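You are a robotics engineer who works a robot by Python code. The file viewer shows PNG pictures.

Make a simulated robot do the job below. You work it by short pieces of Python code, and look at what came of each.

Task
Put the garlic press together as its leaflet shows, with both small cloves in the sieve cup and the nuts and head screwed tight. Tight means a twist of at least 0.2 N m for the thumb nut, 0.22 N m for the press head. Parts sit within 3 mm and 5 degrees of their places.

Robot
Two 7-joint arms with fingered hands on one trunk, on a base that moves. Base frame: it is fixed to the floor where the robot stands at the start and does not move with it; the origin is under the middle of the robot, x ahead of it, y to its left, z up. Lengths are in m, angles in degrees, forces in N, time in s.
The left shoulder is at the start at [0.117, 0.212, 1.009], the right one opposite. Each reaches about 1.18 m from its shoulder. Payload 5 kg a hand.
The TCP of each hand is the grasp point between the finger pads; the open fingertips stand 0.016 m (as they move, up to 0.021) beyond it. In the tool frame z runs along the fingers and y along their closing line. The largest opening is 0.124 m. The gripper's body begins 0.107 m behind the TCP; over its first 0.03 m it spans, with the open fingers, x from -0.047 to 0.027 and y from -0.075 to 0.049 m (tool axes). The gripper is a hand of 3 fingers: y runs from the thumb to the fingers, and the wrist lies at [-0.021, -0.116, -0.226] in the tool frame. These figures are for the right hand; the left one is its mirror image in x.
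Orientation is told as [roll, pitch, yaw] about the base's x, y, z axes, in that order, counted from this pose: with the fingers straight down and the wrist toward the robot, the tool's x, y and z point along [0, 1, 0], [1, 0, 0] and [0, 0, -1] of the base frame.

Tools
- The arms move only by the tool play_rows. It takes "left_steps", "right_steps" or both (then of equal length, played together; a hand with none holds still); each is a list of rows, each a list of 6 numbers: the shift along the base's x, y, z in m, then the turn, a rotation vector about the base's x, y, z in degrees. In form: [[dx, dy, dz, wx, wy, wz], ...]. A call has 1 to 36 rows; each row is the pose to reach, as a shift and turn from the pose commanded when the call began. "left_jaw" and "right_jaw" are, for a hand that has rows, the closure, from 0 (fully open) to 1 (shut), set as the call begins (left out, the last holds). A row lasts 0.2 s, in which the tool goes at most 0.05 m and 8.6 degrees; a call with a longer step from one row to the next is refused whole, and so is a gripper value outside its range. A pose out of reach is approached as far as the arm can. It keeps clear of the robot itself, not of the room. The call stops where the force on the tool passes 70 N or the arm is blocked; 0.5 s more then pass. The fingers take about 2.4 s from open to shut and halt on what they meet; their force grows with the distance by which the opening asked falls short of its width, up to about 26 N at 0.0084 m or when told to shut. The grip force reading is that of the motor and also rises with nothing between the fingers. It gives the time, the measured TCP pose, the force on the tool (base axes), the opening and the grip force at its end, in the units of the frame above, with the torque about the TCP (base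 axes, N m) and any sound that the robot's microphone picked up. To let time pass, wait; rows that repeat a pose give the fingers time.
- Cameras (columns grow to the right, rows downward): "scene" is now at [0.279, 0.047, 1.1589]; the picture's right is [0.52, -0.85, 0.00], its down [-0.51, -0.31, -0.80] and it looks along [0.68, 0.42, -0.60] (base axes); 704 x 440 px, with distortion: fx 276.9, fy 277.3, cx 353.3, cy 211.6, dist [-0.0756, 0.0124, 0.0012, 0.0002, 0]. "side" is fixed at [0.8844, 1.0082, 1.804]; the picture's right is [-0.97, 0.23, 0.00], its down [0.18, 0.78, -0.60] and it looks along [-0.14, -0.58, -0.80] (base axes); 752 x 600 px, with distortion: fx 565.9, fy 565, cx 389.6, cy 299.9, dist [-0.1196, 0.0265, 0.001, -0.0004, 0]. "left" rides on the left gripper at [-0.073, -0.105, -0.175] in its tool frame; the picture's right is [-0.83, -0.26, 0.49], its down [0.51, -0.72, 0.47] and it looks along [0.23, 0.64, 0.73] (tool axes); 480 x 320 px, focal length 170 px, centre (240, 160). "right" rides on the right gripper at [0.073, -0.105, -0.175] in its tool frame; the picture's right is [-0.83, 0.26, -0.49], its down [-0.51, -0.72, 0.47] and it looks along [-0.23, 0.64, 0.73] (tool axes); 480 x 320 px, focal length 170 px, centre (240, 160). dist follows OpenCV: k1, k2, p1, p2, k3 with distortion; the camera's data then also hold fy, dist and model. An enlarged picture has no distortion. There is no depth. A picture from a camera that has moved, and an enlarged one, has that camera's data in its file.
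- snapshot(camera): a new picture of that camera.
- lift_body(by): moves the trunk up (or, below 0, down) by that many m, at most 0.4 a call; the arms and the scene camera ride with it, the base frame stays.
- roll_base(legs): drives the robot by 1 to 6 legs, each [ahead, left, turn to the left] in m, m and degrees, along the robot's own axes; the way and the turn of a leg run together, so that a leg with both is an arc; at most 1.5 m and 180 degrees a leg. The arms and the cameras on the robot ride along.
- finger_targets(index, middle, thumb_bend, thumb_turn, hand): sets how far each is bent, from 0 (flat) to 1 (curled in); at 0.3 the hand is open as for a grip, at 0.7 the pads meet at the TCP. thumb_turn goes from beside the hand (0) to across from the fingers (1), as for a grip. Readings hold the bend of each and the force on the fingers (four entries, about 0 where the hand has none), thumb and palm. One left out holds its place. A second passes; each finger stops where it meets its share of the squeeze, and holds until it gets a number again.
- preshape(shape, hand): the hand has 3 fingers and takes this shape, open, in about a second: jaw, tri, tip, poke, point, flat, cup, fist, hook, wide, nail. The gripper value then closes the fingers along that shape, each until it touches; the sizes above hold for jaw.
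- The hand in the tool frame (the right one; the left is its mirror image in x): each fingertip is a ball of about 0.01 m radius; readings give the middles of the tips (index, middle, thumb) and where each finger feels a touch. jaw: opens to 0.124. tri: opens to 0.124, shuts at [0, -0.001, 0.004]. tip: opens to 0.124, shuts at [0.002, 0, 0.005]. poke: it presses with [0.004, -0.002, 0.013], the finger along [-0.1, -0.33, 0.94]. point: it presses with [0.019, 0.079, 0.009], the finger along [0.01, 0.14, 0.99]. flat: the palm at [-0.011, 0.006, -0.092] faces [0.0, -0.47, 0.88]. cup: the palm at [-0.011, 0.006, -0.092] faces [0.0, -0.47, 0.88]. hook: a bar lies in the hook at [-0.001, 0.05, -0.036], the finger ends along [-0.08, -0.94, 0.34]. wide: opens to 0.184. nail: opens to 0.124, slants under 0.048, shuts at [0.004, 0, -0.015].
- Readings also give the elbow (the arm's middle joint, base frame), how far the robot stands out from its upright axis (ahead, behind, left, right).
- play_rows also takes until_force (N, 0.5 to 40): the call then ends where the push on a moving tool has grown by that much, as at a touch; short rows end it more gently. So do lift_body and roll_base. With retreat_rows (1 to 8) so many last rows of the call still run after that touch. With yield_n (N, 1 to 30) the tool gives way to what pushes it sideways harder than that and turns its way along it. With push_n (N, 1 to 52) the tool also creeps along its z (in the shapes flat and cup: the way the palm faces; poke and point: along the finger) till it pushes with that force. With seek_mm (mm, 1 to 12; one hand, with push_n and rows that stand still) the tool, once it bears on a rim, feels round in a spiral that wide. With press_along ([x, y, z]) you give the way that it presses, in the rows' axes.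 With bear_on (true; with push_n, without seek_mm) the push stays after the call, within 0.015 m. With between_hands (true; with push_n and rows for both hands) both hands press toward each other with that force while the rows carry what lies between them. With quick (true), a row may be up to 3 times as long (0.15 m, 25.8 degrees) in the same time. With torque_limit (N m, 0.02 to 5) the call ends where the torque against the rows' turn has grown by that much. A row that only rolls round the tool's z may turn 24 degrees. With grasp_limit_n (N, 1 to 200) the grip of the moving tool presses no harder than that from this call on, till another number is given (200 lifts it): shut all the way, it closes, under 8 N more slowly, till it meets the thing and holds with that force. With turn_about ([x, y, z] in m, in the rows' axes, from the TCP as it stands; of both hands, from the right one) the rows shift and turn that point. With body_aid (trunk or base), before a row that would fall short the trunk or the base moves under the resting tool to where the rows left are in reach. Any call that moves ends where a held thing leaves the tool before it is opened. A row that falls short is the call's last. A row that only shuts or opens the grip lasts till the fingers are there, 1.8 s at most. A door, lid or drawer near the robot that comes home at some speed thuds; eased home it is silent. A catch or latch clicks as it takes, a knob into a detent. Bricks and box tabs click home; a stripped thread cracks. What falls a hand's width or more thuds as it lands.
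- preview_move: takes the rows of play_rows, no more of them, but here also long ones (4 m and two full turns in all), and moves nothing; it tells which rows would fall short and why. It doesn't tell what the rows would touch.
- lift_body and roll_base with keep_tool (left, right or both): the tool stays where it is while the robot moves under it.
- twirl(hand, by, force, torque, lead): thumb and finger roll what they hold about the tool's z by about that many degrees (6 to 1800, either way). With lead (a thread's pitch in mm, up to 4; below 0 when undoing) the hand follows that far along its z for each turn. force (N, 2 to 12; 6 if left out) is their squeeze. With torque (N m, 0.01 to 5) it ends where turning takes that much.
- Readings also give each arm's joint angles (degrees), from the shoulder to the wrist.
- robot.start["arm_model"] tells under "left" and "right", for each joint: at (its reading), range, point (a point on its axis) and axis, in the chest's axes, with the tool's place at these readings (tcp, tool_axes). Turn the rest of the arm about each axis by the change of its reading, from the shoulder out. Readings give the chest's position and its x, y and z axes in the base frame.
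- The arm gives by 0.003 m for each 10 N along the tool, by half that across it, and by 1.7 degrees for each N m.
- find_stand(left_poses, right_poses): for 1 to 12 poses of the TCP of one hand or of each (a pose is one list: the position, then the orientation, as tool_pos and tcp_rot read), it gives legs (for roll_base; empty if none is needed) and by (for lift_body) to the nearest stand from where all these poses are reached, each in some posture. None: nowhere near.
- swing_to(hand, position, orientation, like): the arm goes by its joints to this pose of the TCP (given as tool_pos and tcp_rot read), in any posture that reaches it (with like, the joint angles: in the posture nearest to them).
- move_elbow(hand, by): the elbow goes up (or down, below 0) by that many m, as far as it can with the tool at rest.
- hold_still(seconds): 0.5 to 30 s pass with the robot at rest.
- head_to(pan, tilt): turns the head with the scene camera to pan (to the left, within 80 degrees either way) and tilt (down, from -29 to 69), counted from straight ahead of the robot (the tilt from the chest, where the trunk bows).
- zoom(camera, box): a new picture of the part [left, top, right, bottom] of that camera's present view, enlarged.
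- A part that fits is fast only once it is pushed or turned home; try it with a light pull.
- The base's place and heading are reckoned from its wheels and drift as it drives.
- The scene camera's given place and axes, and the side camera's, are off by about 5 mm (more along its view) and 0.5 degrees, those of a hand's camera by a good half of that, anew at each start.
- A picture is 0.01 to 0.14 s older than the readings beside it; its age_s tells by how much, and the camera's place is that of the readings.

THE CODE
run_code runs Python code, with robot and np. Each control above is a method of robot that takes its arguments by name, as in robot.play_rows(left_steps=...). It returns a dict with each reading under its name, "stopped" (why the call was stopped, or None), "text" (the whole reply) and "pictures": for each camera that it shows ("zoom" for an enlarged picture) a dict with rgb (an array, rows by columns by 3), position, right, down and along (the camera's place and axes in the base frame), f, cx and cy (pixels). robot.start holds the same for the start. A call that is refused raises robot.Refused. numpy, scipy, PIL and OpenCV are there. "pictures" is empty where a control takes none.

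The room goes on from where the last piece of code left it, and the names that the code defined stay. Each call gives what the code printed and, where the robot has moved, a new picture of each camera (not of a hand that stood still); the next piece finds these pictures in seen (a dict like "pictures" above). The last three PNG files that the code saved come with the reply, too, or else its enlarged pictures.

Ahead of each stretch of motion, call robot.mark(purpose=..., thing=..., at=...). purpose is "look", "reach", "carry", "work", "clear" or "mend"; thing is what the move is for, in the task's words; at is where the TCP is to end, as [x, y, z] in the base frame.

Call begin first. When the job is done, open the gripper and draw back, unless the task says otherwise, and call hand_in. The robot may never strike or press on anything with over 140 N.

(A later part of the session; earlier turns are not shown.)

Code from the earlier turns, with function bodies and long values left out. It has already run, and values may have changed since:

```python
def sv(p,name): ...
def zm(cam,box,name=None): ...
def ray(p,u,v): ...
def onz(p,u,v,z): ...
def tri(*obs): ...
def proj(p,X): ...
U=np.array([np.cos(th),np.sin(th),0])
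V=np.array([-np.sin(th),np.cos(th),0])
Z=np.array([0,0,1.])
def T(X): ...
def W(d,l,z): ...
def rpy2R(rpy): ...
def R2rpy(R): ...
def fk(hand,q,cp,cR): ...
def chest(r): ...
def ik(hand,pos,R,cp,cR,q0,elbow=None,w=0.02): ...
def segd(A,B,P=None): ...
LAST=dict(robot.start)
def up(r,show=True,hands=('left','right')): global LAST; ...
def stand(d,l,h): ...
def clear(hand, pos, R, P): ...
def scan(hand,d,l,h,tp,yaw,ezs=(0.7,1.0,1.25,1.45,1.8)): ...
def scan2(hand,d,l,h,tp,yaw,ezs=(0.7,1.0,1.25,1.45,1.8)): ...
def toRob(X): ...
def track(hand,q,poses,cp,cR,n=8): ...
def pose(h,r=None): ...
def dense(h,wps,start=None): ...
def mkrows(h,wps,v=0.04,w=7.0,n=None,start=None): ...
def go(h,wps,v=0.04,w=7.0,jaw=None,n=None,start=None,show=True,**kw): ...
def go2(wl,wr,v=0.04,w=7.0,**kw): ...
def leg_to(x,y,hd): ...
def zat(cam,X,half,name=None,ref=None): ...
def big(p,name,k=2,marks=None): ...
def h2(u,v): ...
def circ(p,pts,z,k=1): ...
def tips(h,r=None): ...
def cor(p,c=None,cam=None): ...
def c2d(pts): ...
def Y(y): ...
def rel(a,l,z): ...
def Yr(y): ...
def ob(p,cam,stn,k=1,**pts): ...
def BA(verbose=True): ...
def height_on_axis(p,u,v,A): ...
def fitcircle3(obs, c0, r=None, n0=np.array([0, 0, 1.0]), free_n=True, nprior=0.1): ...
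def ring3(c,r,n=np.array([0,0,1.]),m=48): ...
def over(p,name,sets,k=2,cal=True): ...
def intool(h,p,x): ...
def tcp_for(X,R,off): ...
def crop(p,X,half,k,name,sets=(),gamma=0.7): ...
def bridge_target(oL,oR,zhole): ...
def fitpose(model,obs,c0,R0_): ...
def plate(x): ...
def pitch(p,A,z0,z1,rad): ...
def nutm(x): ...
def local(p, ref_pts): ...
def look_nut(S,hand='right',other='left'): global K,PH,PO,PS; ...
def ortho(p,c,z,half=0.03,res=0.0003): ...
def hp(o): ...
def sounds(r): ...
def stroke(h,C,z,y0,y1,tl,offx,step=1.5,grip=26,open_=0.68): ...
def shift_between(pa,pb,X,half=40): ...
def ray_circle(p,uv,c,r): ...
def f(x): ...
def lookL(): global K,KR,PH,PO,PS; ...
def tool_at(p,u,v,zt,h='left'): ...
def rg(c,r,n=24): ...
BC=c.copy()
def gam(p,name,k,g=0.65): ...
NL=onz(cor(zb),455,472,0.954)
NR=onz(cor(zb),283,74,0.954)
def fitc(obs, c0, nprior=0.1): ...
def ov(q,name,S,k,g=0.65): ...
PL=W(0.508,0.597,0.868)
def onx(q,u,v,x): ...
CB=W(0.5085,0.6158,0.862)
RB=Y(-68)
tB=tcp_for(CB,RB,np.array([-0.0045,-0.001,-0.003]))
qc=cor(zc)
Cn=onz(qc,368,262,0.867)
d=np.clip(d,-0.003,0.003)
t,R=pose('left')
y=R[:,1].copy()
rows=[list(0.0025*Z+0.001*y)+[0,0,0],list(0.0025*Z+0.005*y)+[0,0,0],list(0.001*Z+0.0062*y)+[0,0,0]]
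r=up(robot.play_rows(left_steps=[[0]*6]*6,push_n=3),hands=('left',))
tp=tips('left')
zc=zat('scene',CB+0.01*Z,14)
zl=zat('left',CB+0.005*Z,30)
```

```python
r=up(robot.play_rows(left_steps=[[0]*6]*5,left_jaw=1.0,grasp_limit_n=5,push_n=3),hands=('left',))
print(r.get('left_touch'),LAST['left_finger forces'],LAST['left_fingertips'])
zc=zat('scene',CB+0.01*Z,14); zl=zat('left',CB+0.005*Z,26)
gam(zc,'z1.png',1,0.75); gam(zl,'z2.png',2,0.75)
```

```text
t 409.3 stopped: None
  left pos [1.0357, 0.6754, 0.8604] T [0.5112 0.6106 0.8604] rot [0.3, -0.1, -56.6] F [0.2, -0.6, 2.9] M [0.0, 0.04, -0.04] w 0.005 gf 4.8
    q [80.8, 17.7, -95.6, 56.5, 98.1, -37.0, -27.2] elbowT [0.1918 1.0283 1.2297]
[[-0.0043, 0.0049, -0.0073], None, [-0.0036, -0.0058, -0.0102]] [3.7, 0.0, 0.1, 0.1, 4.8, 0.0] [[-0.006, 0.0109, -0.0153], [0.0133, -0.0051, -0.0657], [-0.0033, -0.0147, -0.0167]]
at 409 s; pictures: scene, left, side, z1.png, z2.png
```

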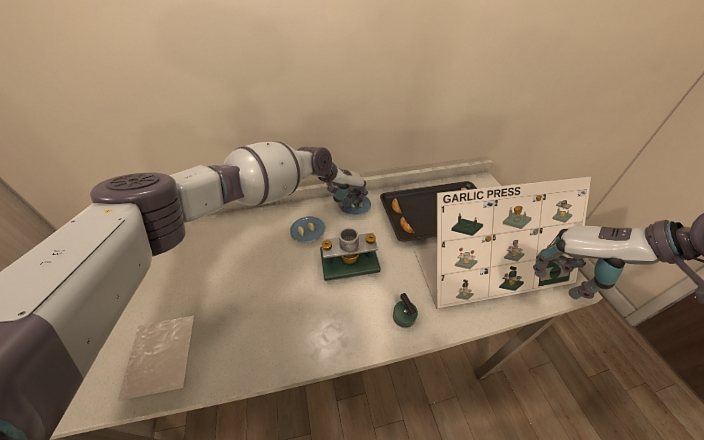

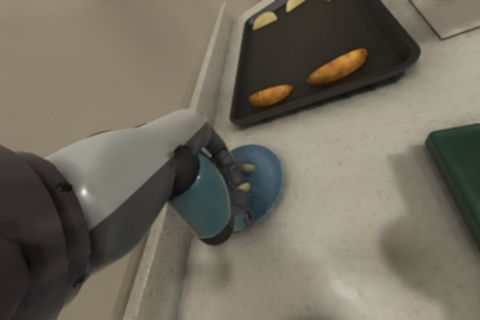

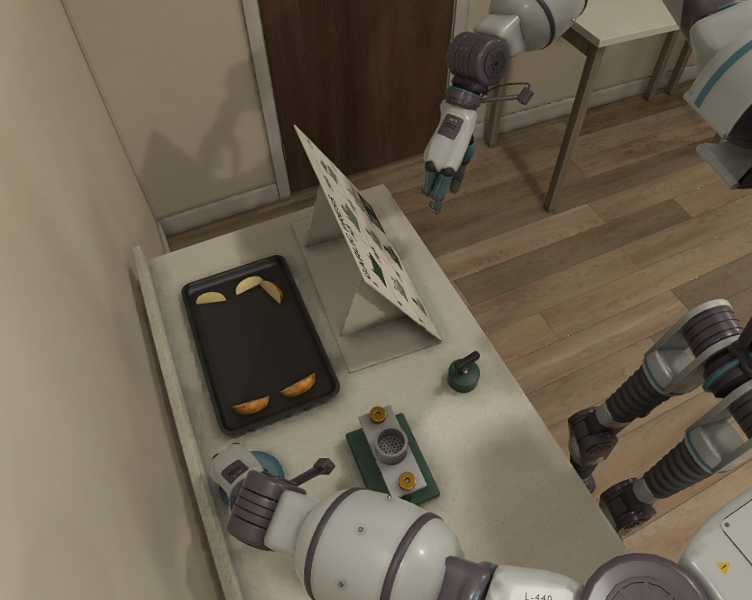

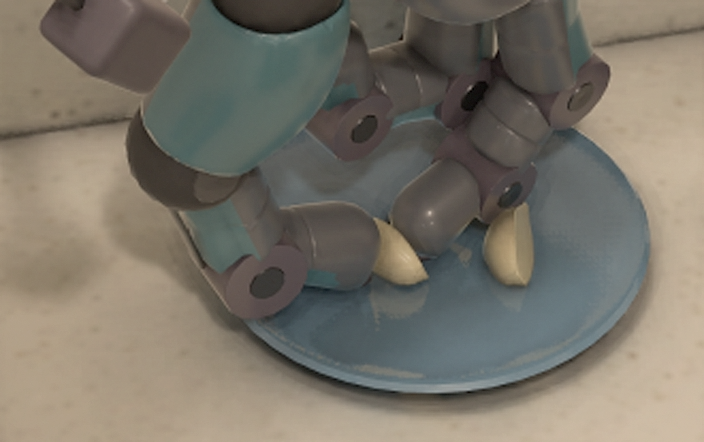

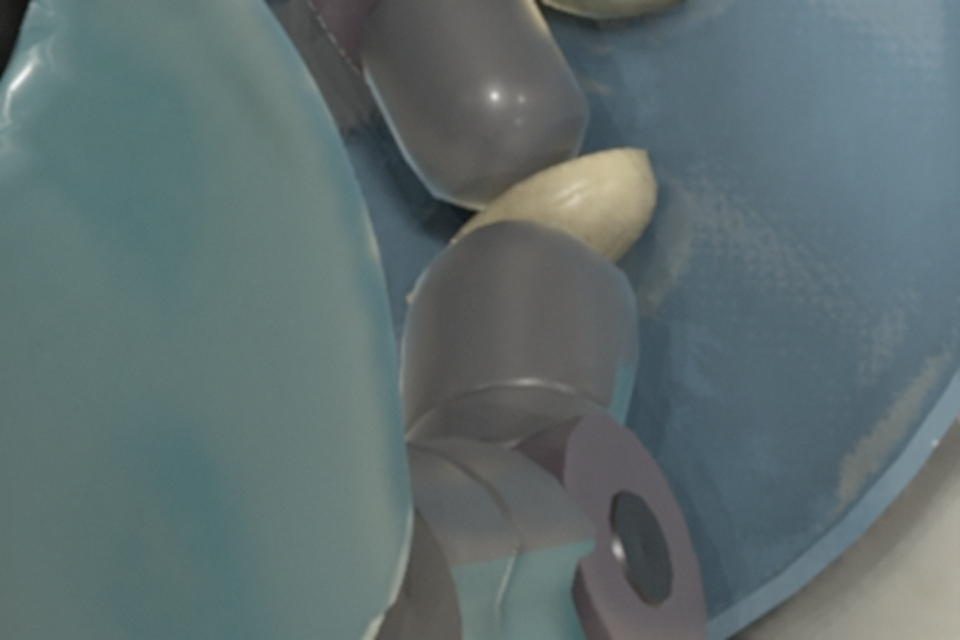

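```python
robot.mark(purpose='carry',thing='small clove',at=[float(x) for x in BC+0.015*Z])
r=up(robot.play_rows(left_steps=[[0,0,z,0,0,0] for z in (0.003,0.008,0.015,0.022)]),hands=('left',))
print(r.get('left_touch'),LAST['left_finger forces'],LAST['left_fingertips'])
t,R=pose('left')
zc=zat('scene',t,14); zl=zat('left',t,30)
gam(zc,'z1.png',1,0.75); gam(zl,'z2.png',2,0.75)
```

```text
t 410.5 stopped: None
  left pos [1.0366, 0.6767, 0.8797] T [0.5124 0.6117 0.8797] rot [0.3, -0.1, -56.6] F [0.4, -1.1, -0.1] M [-0.01, 0.01, 0.03] w 0.004 gf 3.2
    q [82.2, 18.7, -95.4, 58.8, 97.1, -37.9, -25.0] elbowT [0.199  1.037  1.2417]
[[-0.0035, 0.0032, -0.0083], None, [-0.0041, -0.0073, -0.0076]] [2.1, 0.1, 0.0, 0.1, 2.2, 0.0] [[-0.006, 0.0109, -0.0153], [0.012, -0.0042, -0.064], [-0.0038, -0.014, -0.016]]
at 411 s; pictures: scene, left, side, z1.png, z2.png
```

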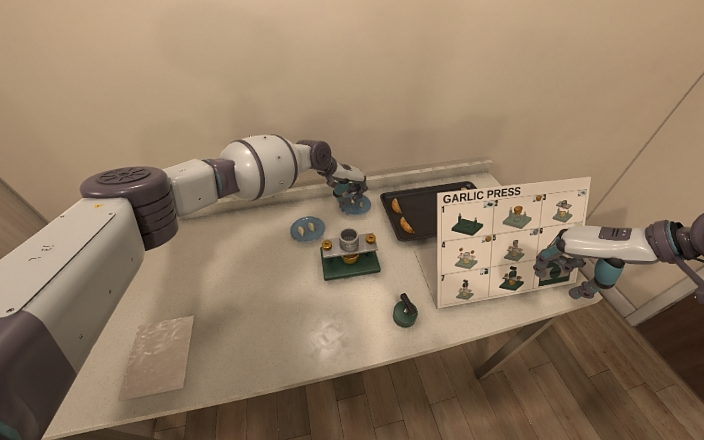

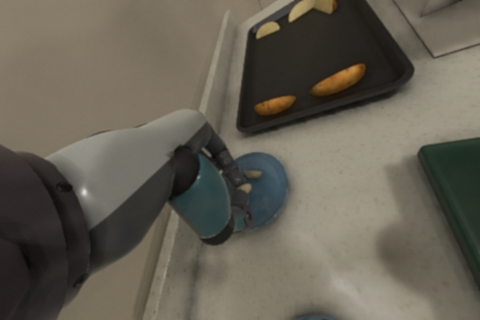

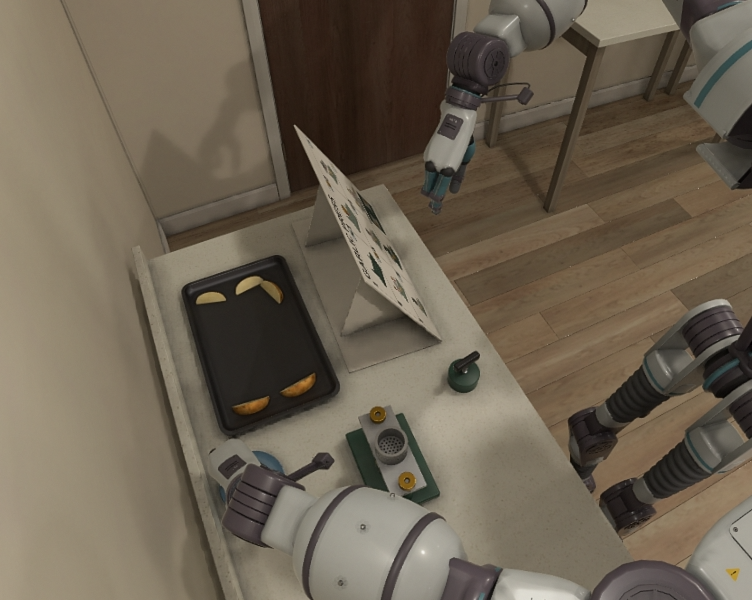

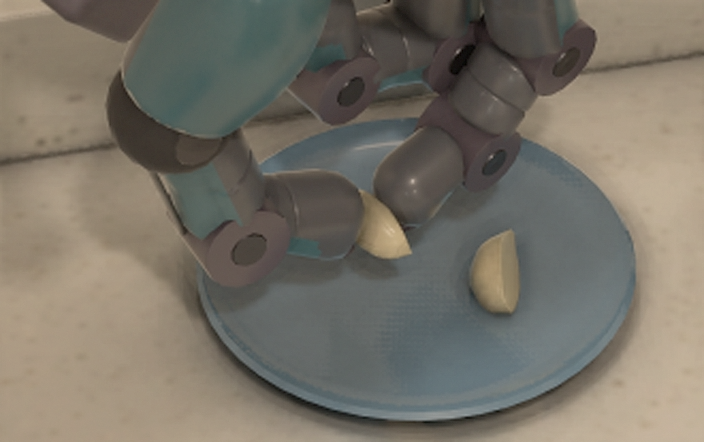

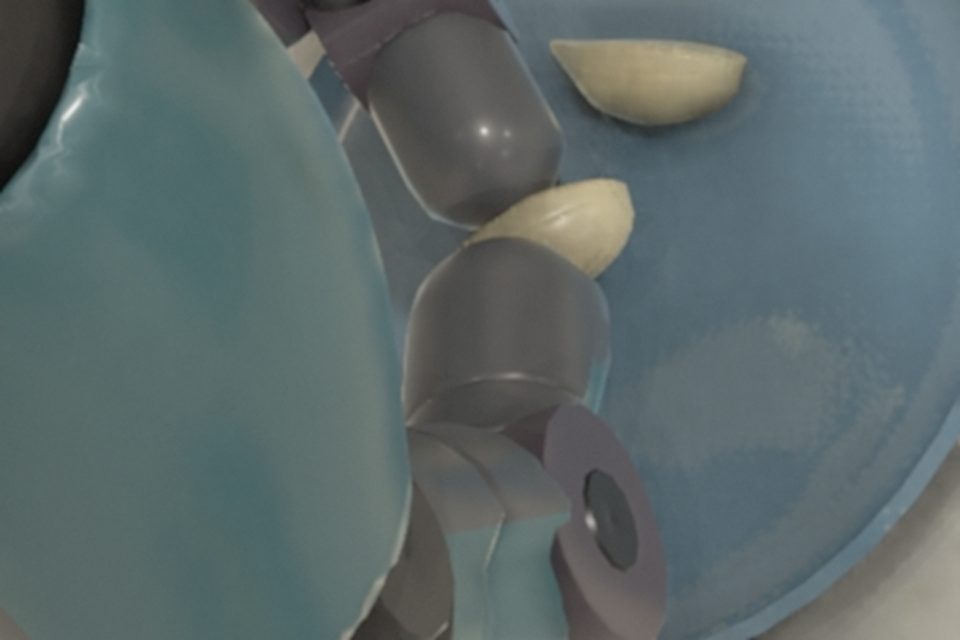

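```python
t,R=pose('left'); RC=Y(-66)
tC=tcp_for(np.r_[BC[:2],0.9765],RC,np.array([-0.0025,-0.002,0]))
r=go('left',[(t+0.035*Z-0.012*U,R),(W(0.42,0.632,0.98),R),(W(0.335,0.657,0.999),RC),(tC+0.012*Z+0.004*U,RC),(tC+0.003*Z,RC)],v=0.025)
print(r.get('left_touch'),LAST['left_finger forces'],LAST['left_fingertips'],sounds(r))
t,R=pose('left')
zc=zat('scene',t,20); zl=zat('left',t,36); zr=zat('right',t,16); zs=zat('side',t,35)
gam(zc,'z1.png',1,0.75); gam(zl,'z2.png',2,0.75); gam(zr,'z3.png',2,0.75)
```

```text
t 413.7 stopped: None
  left pos [0.8048, 0.687, 0.9789] T [0.2871 0.6672 0.9789] rot [-0.3, -0.2, -54.8] F [0.4, -0.4, -0.2] M [-0.01, 0.02, 0.01] w 0.0022 gf 2.7
    q [92.7, 39.3, -104.1, 110.2, 64.1, -40.0, 25.4] elbowT [0.1706 1.1984 1.3276]
[[-0.0034, 0.0028, -0.0079], None, [-0.0026, -0.0063, -0.007]] [2.6, 0.0, 0.0, 0.0, 2.5, 0.0] [[-0.0062, 0.011, -0.014], [0.0119, -0.0047, -0.0659], [-0.0038, -0.014, -0.016]] []
at 414 s; pictures: scene, left, side, z1.png, z2.png, z3.png
```

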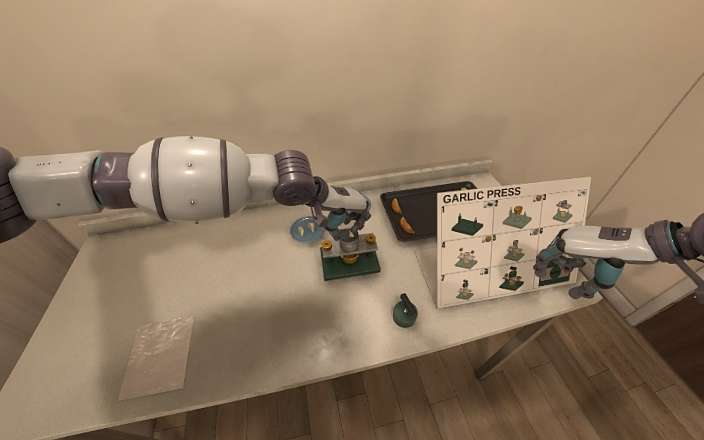

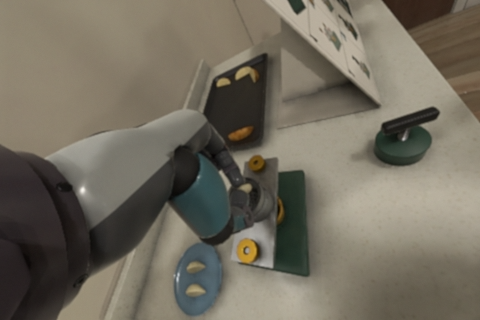

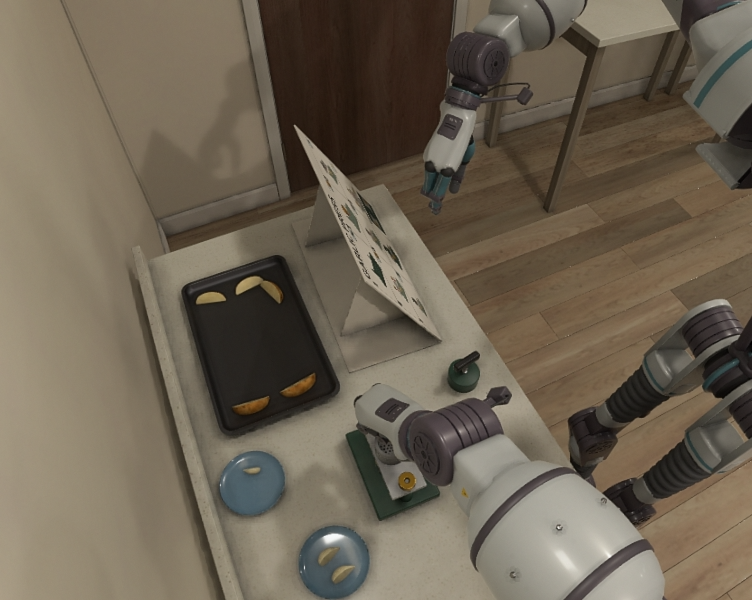

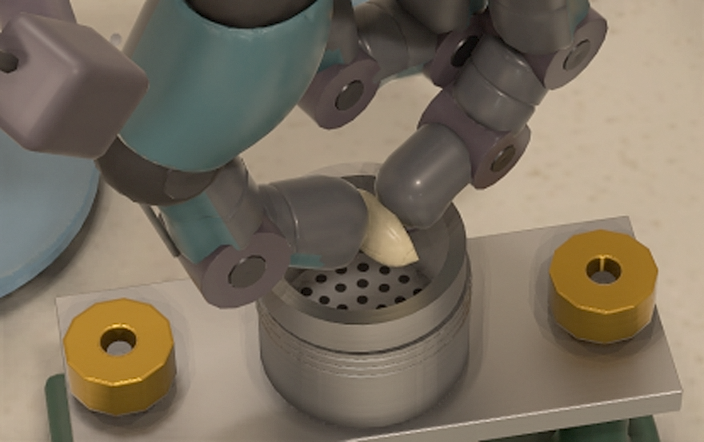

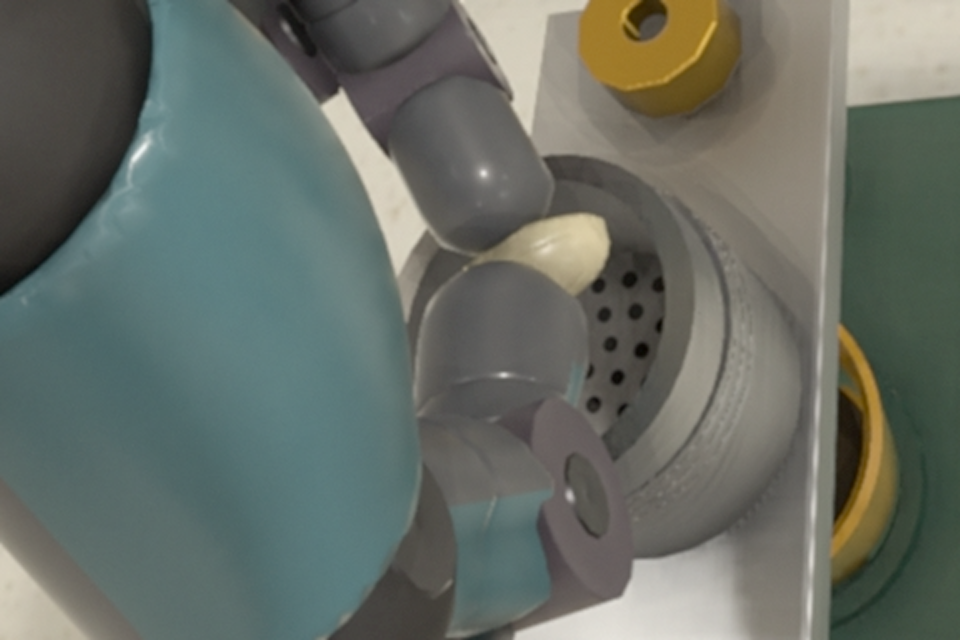

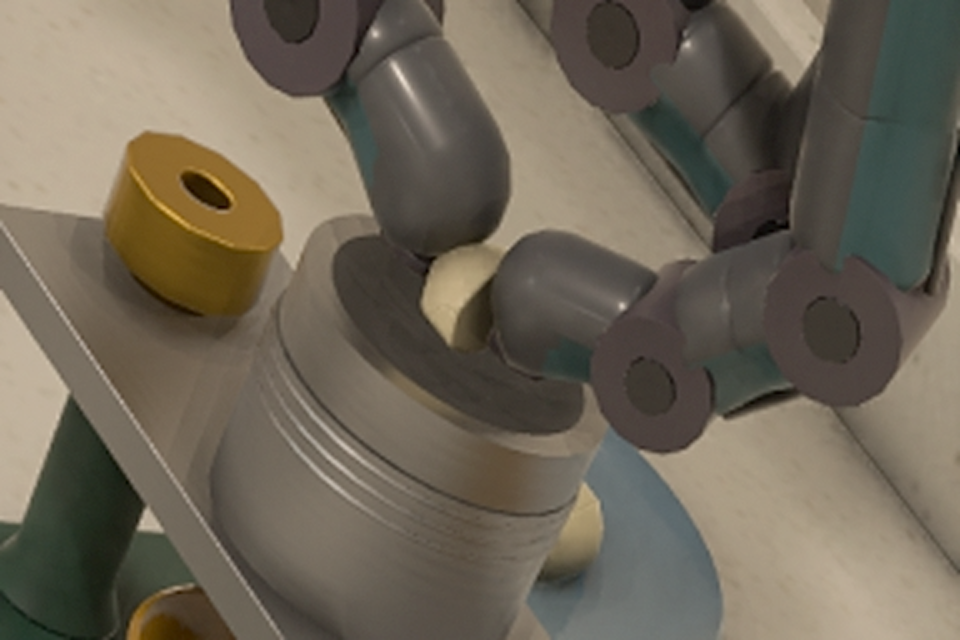

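```python
qc,dc=local(zc,[(NL,(119,341)),(NR,(603,269))]); qr,dr2=local(zr,[(NL,(205/2,189/2))]); ql=cor(zl); print(dc,dr2)
X,e=tri((qc,417,261),(qr,458/2,349/2)); print('base',T(X),e,R.T@(X-t),R.T@(X-BC))
X,e=tri((qc,385,230),(qr,470/2,292/2)); print('body',T(X),e,R.T@(X-t),R.T@(X-BC))
zsA=zat('side',PL,38); gam(zsA,'z1.png',1,0.8)
zcA=zat('scene',PL,14); gam(zcA,'z2.png',1,0.8)
```

```text
[ 1.35   -0.7769] [ 3.5647 -4.5032]
base [0.2733 0.6571 0.9816] [0.0008, 0.0008] [-0.0167  0.0036 -0.0026] [-0.0149  0.0049 -0.0163]
body [0.2791 0.6637 0.9865] [0.0002, 0.0002] [-0.0088  0.     -0.0076] [-0.007   0.0013 -0.0212]
at 414 s; pictures: z1.png, z2.png
```

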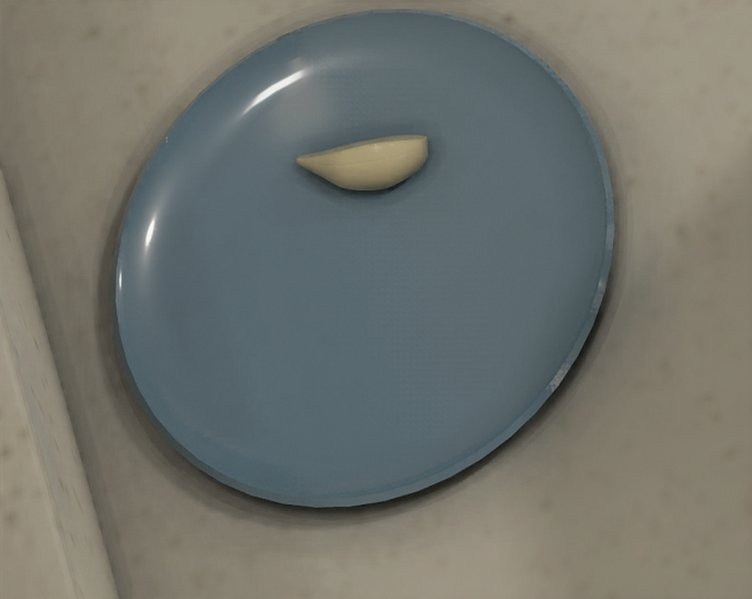

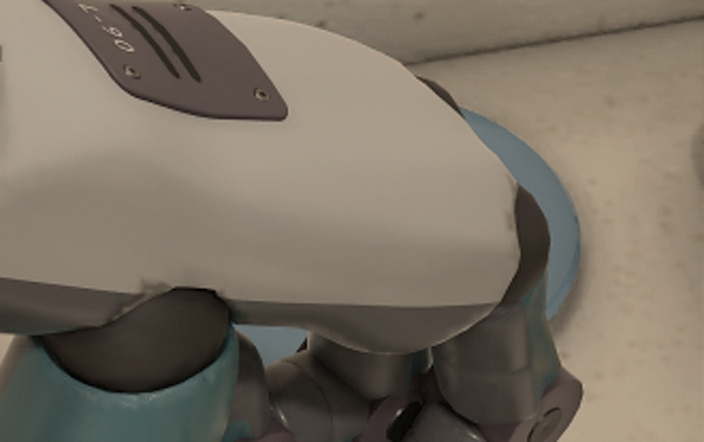

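```python
q=cor(zsA); P=[onz(q,u,v,z) for u,v,z in [(296,160,0.865),(427,141,0.865),(365,142,0.864),(368,191,0.866),(372,165,0.868)]]
print([T(p) for p in P]); dd=T(P[0])-T(P[1]); print(np.degrees(np.arctan2(dd[1],dd[0])))
t,R=pose('left'); y=R[:,1]
r=up(robot.play_rows(left_steps=[list(0.0015*y-0.002*Z)+[0,0,0]]),hands=('left',))
r=up(robot.play_rows(left_steps=[[0]*6]*2,left_jaw=0.86),hands=('left',)); print(sounds(r),r.get('left_touch'))
t,R=pose('left')
zc=zat('scene',t,20); zl=zat('left',t,36); zs=zat('side',t,35)
gam(zc,'z1.png',1,0.75); gam(zl,'z2.png',2,0.75); gam(zs,'z3.png',1,0.75)
```

```text
[array([0.519 , 0.5719, 0.865 ]), array([0.4906, 0.5801, 0.865 ]), array([0.5036, 0.574 , 0.864 ]), array([0.5061, 0.5861, 0.866 ]), array([0.5034, 0.5815, 0.868 ])]
-16.041989273460917
t 414.3 stopped: None
  left pos [0.8058, 0.6851, 0.9779] T [0.2877 0.6651 0.9779] rot [-0.3, -0.2, -54.9] F [0.5, -0.5, -0.6] M [-0.03, 0.0, 0.02] w 0.0022 gf 3.1
    q [92.5, 39.1, -104.1, 109.9, 64.1, -39.9, 25.3] elbowT [0.173  1.1986 1.3235]
t 415.9 stopped: None
  left pos [0.8056, 0.6854, 0.978] T [0.2876 0.6655 0.978 ] rot [-0.3, -0.3, -54.9] F [-0.5, 0.1, -0.1] M [-0.01, -0.01, 0.06] w 0.0153 gf 0.1
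    q [92.5, 39.1, -104.1, 109.9, 64.0, -39.9, 25.3] elbowT [0.173  1.1986 1.3235]
[] None
at 416 s; pictures: scene, left, side, z1.png, z2.png, z3.png
```

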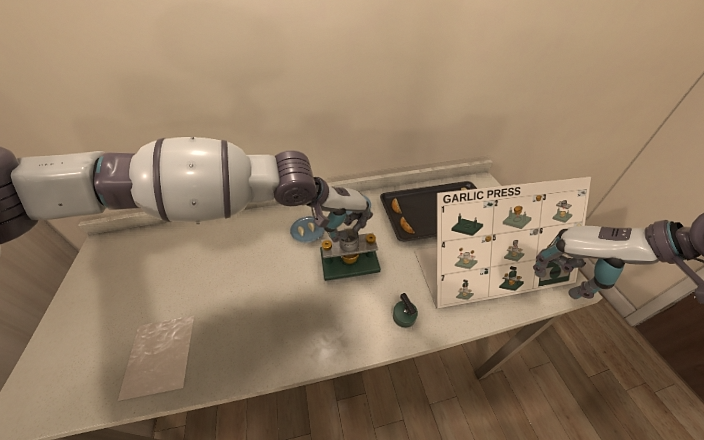

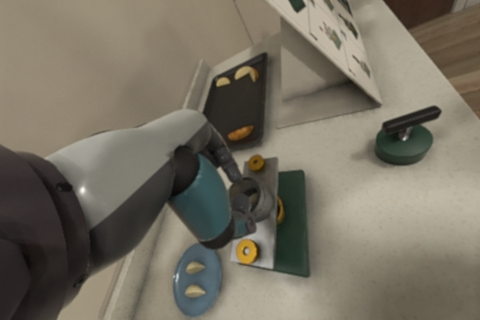

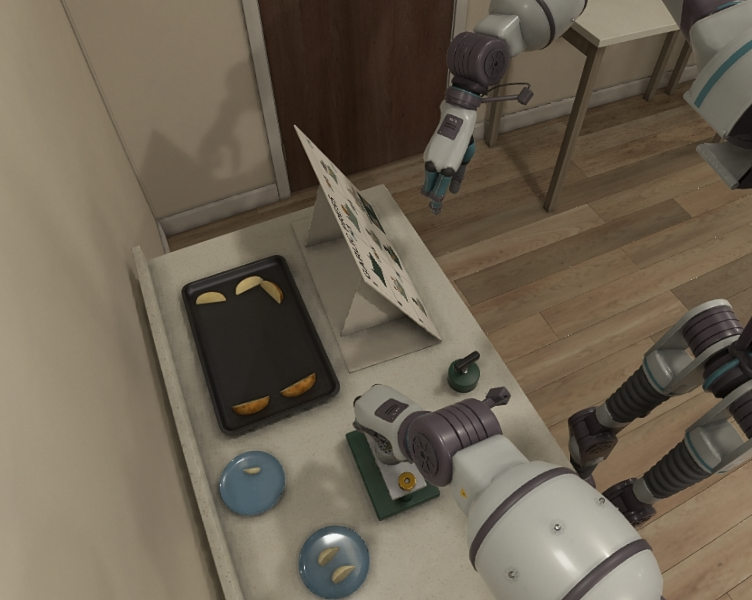

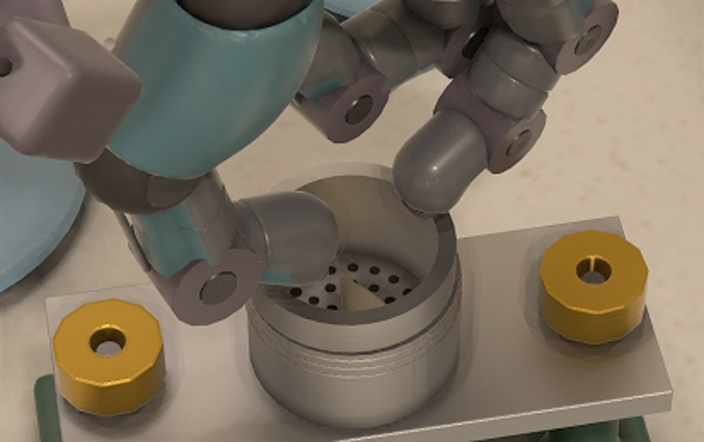

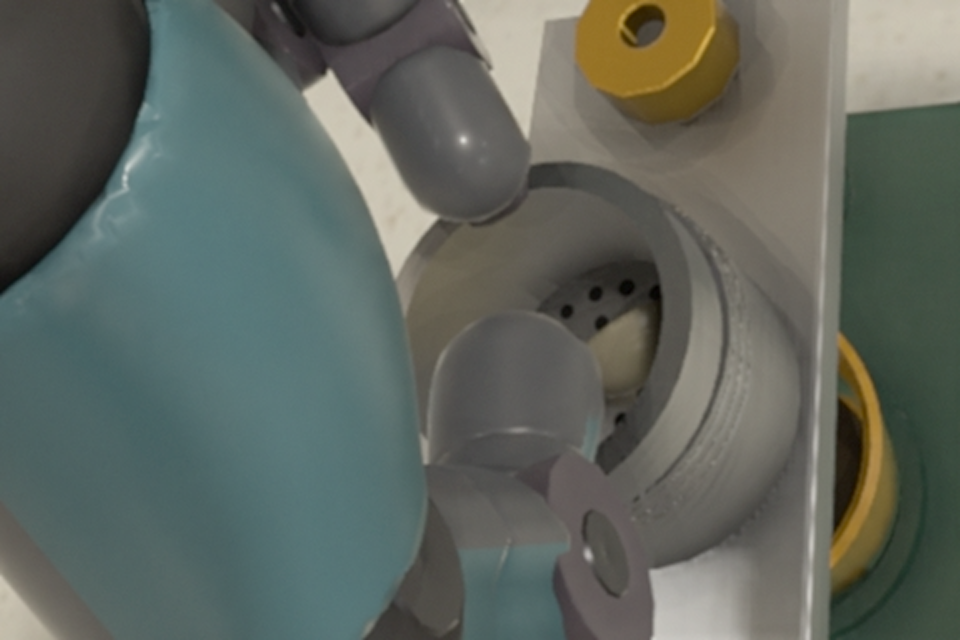

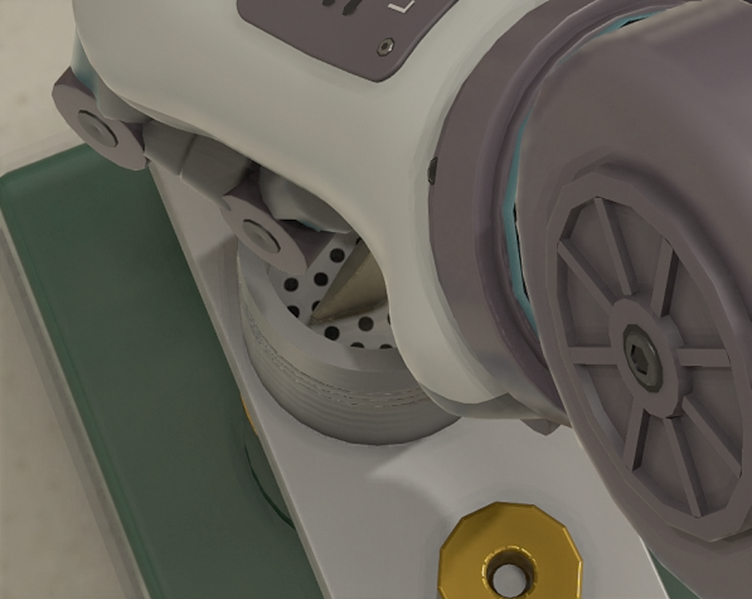

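```python
CA=W(0.503,0.5802,0.862); RA=Y(-98)
tA=tcp_for(CA,RA,np.array([-0.004,0,0])); tA[2]=0.8603
t,R=pose('left')
robot.mark(purpose='reach',thing='small clove',at=[float(x) for x in tA])
r=go('left',[(t+0.018*Z+0.008*U,R),(W(0.36,0.642,0.995),Y(-75)),(W(0.46,0.597,0.945),Y(-91)),(tA+0.04*Z-0.004*U,RA),(tA+0.018*Z,RA)],v=0.035,w=5)
print(LAST['left_fingertips']); tp=tips('left'); print(T(tp[0]),T(tp[2]),T((tp[0]+tp[2])/2))
zc=zat('scene',CA+0.01*Z,14); zl=zat('left',CA+0.005*Z,30); zs=zat('side',BC,35)
gam(zc,'z1.png',1,0.75); gam(zl,'z2.png',2,0.75); gam(zs,'z3.png',1,0.75)
```

```text
t 418.6 stopped: None
  left pos [1.0368, 0.6465, 0.8787] T [0.5067 0.582  0.8787] rot [0.1, 0.0, -86.7] F [0.3, 0.5, -0.4] M [0.0, 0.02, -0.01] w 0.0153 gf 0.1
    q [79.4, 6.4, -85.9, 34.7, 113.8, -59.9, -73.0] elbowT [0.1911 0.9355 1.2195]
[[-0.0051, 0.0199, -0.0144], [0.0123, -0.0044, -0.0574], [-0.003, -0.0201, -0.0164]]
[0.4988 0.563  0.8931] [0.5065 0.6023 0.8951] [0.5026 0.5827 0.8941]
at 419 s; pictures: scene, left, side, z1.png, z2.png, z3.png
```

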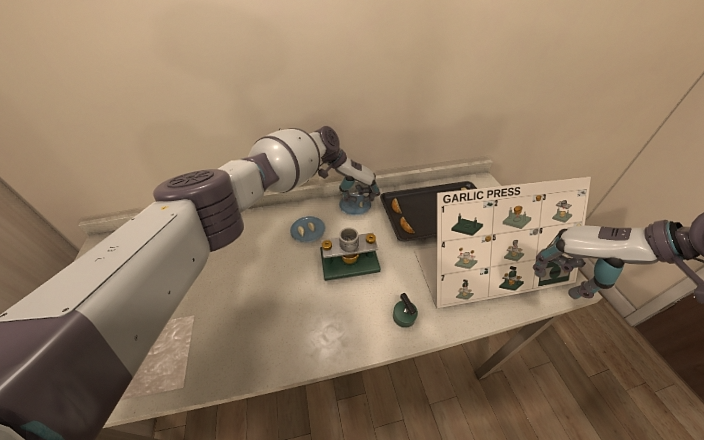

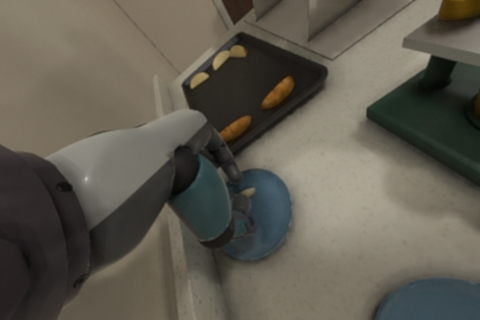

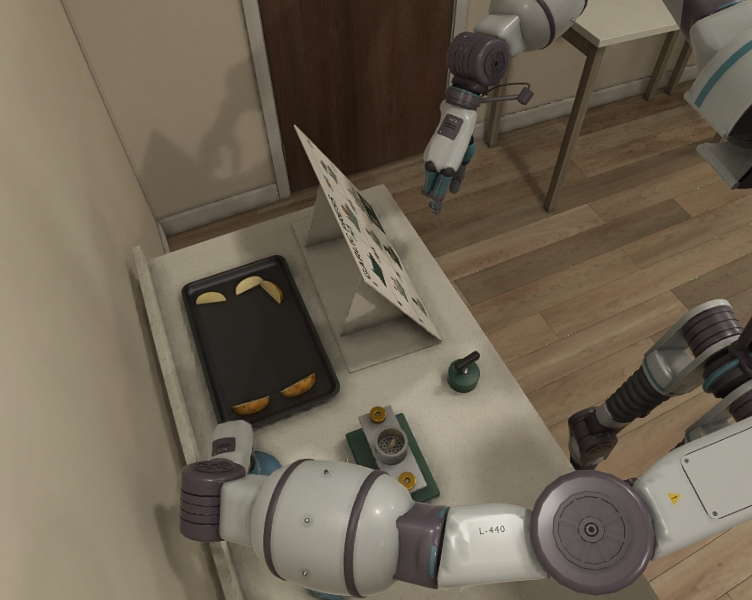

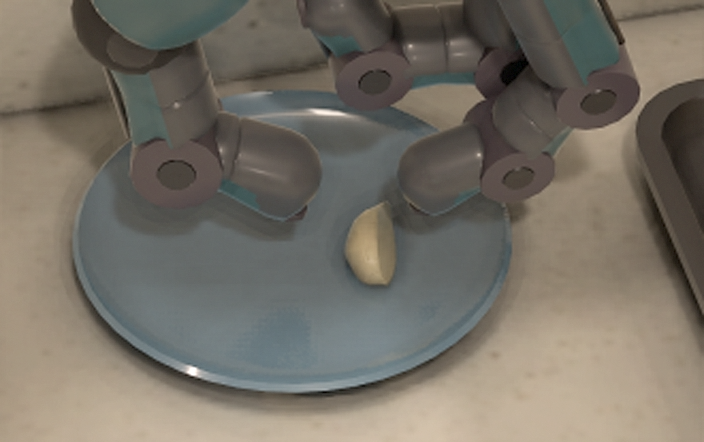

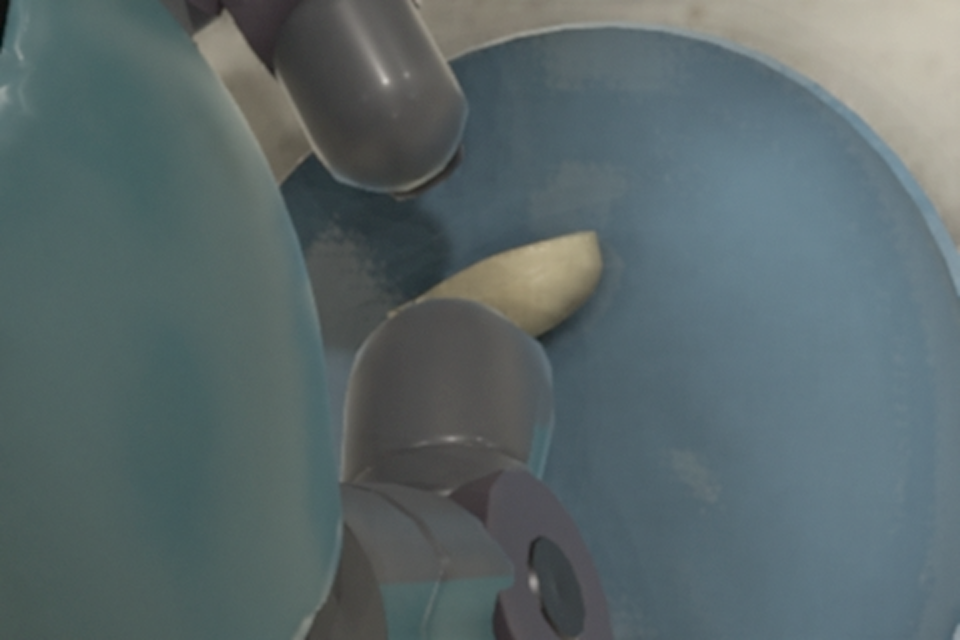

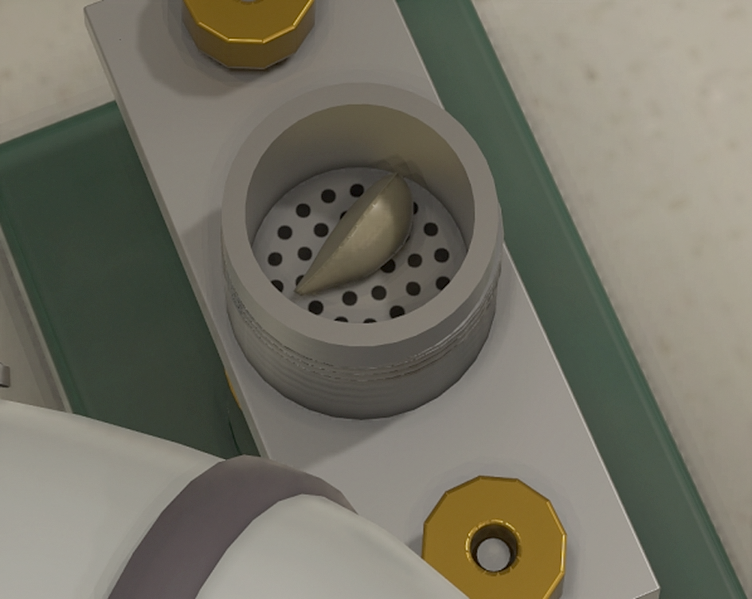

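```python
t,R=pose('left'); d=-0.0015*V
rows=[list(d-z*Z)+[0,0,0] for z in (0.005,0.010,0.0140)]
r=up(robot.play_rows(left_steps=rows,until_force=3),hands=('left',)); print(r.get('left_touch'))
if r['stopped'] is None:
    y=-R[:,1]; y[2]=0
    rows=[list(s*y)+[0,0,0] for s in (0.003,0.007,0.011,0.015,0.017)]
    r=up(robot.play_rows(left_steps=rows,left_jaw=0.915),hands=('left',)); print(r.get('left_touch'))
    r=up(robot.play_rows(left_steps=[[0]*6]*5,push_n=3),hands=('left',))
    print(r.get('left_touch'),LAST['left_finger forces'],LAST['left_fingertips'])
zc=zat('scene',PL+0.005*Z,14); zl=zat('left',pose('left')[0],28)
gam(zc,'z1.png',1,0.75); gam(zl,'z2.png',2,0.75)
```

```text
t 419.7 stopped: None
  left pos [1.0387, 0.6428, 0.8646] T [0.5078 0.578  0.8646] rot [0.2, 0.1, -86.6] F [0.2, -0.1, 0.7] M [0.01, -0.01, -0.02] w 0.0153 gf 0.0
    q [78.6, 4.6, -85.2, 31.3, 113.7, -60.1, -75.0] elbowT [0.1846 0.9211 1.2136]
None
t 421.0 stopped: None
  left pos [1.0389, 0.6587, 0.8646] T [0.5111 0.5936 0.8646] rot [0.2, 0.1, -86.6] F [0.7, 1.1, -0.3] M [-0.01, -0.01, 0.01] w 0.0106 gf 0.0
    q [79.1, 6.8, -86.9, 33.7, 115.3, -59.6, -74.9] elbowT [0.1913 0.9373 1.2148]
None
t 422.3 stopped: None
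  left pos [1.0376, 0.6594, 0.8584] T [0.51   0.5945 0.8584] rot [0.2, 0.1, -86.6] F [0.4, -0.9, 2.1] M [-0.01, 0.0, 0.0] w 0.0111 gf 0.1
    q [78.7, 6.2, -86.6, 32.4, 115.3, -59.7, -75.8] elbowT [0.1895 0.9326 1.2129]
[[-0.0111, 0.0095, -0.0053], None, None] [1.9, 0.0, 0.1, 0.1, 0.0, 0.0] [[-0.0063, 0.0163, -0.0135], [0.013, -0.0031, -0.0577], [-0.0034, -0.0171, -0.0163]]
at 422 s; pictures: scene, left, side, z1.png, z2.png
```

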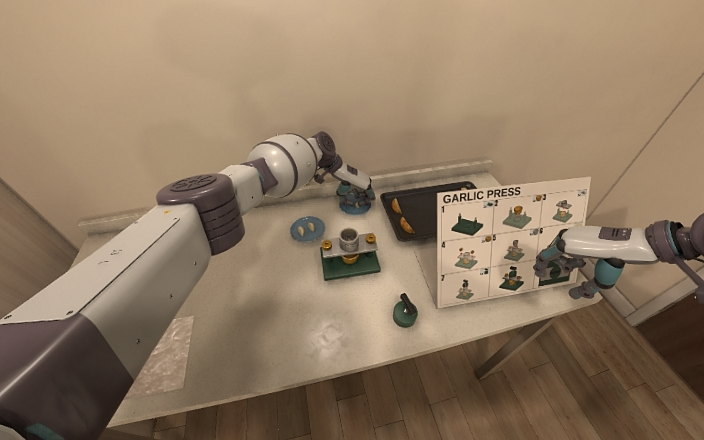

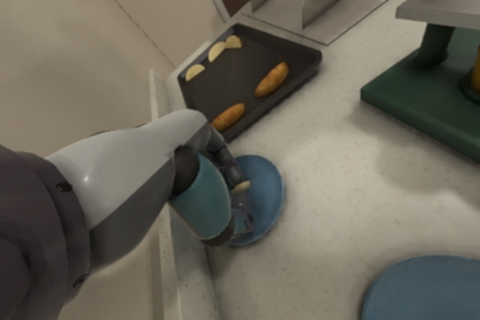

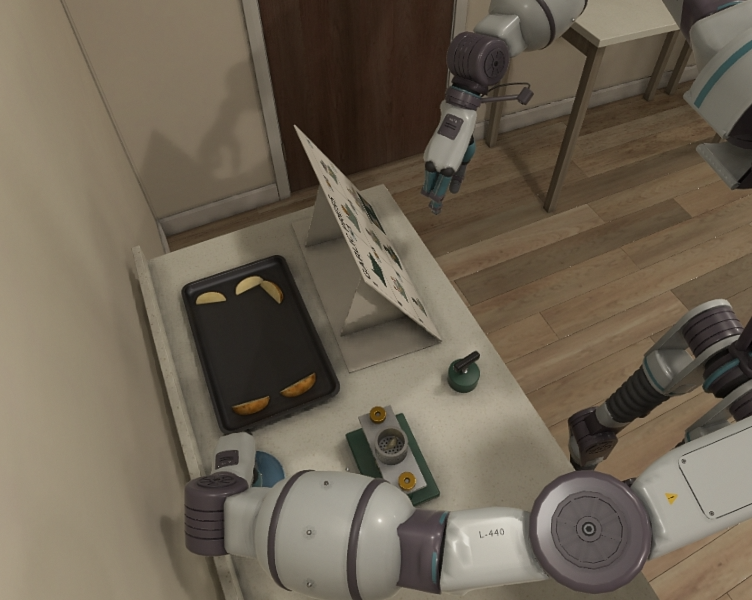

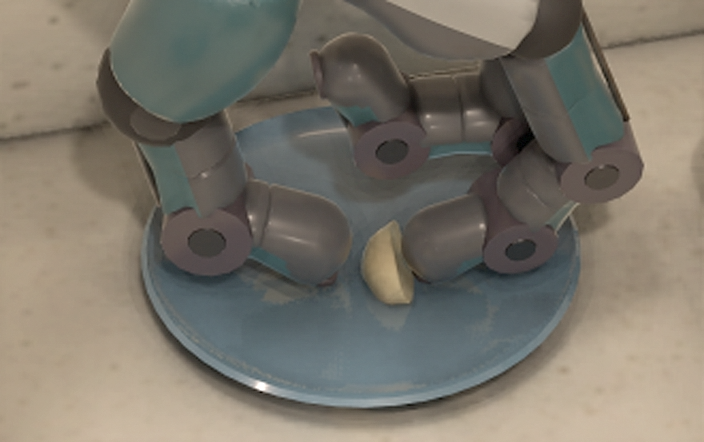

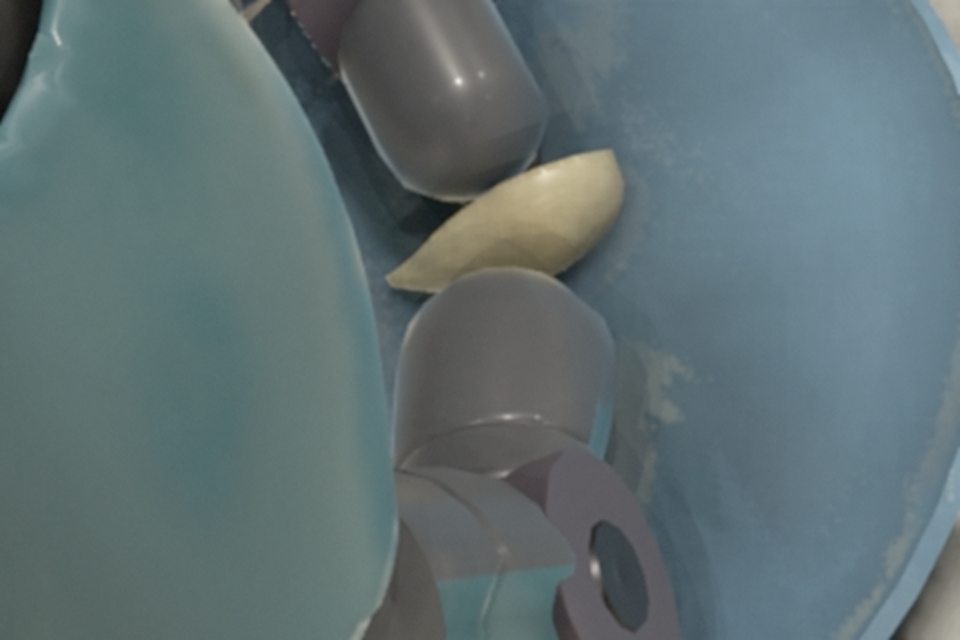

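```python
r=up(robot.play_rows(left_steps=[[0]*6]*5,left_jaw=1.0,grasp_limit_n=5,push_n=3),hands=('left',))
print(r.get('left_touch'),LAST['left_finger forces'],LAST['left_fingertips'])
zc=zat('scene',PL+0.005*Z,14); gam(zc,'z0.png',1,0.75)
ff=LAST['left_finger forces']
if ff[0]>1.5 and ff[4]>1.5:
    robot.mark(purpose='carry',thing='small clove',at=[float(x) for x in BC+0.015*Z])
    r=up(robot.play_rows(left_steps=[[0,0,z,0,0,0] for z in (0.003,0.008,0.015,0.022)]),hands=('left',))
    print(r.get('left_touch'),LAST['left_finger forces'],LAST['left_fingertips'])
t,R=pose('left')
zc=zat('scene',t,14); zl=zat('left',t,30)
gam(zc,'z1.png',1,0.75); gam(zl,'z2.png',2,0.75)
```

```text
t 423.9 stopped: None
  left pos [1.0374, 0.6592, 0.858] T [0.5097 0.5943 0.858 ] rot [0.2, 0.1, -86.6] F [0.1, 0.3, 4.3] M [-0.03, 0.01, 0.0] w 0.0054 gf 4.8
    q [78.7, 6.2, -86.6, 32.4, 115.3, -59.7, -75.8] elbowT [0.1895 0.9326 1.2129]
[[-0.0029, 0.0043, -0.0078], None, [-0.0028, -0.0048, -0.011]] [4.7, 0.0, 0.0, 0.0, 4.3, 0.1] [[-0.0065, 0.0125, -0.0153], [0.0131, -0.0048, -0.0679], [-0.0031, -0.0138, -0.0168]]
t 425.1 stopped: None
  left pos [1.0378, 0.6594, 0.8791] T [0.5102 0.5945 0.8791] rot [0.3, 0.2, -86.6] F [0.1, 0.1, 0.7] M [0.02, 0.02, -0.01] w 0.0045 gf 2.7
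    q [79.9, 8.0, -86.5, 36.4, 114.2, -59.8, -72.9] elbowT [0.193  0.9462 1.2236]
[[-0.0042, 0.0038, -0.0089], None, [-0.0046, -0.0054, -0.0091]] [1.2, 0.0, 0.0, 0.0, 1.2, 0.1] [[-0.0065, 0.0125, -0.0153], [0.0135, -0.0045, -0.0653], [-0.0031, -0.0129, -0.0154]]
at 425 s; pictures: scene, left, side, z0.png, z1.png, z2.png
```

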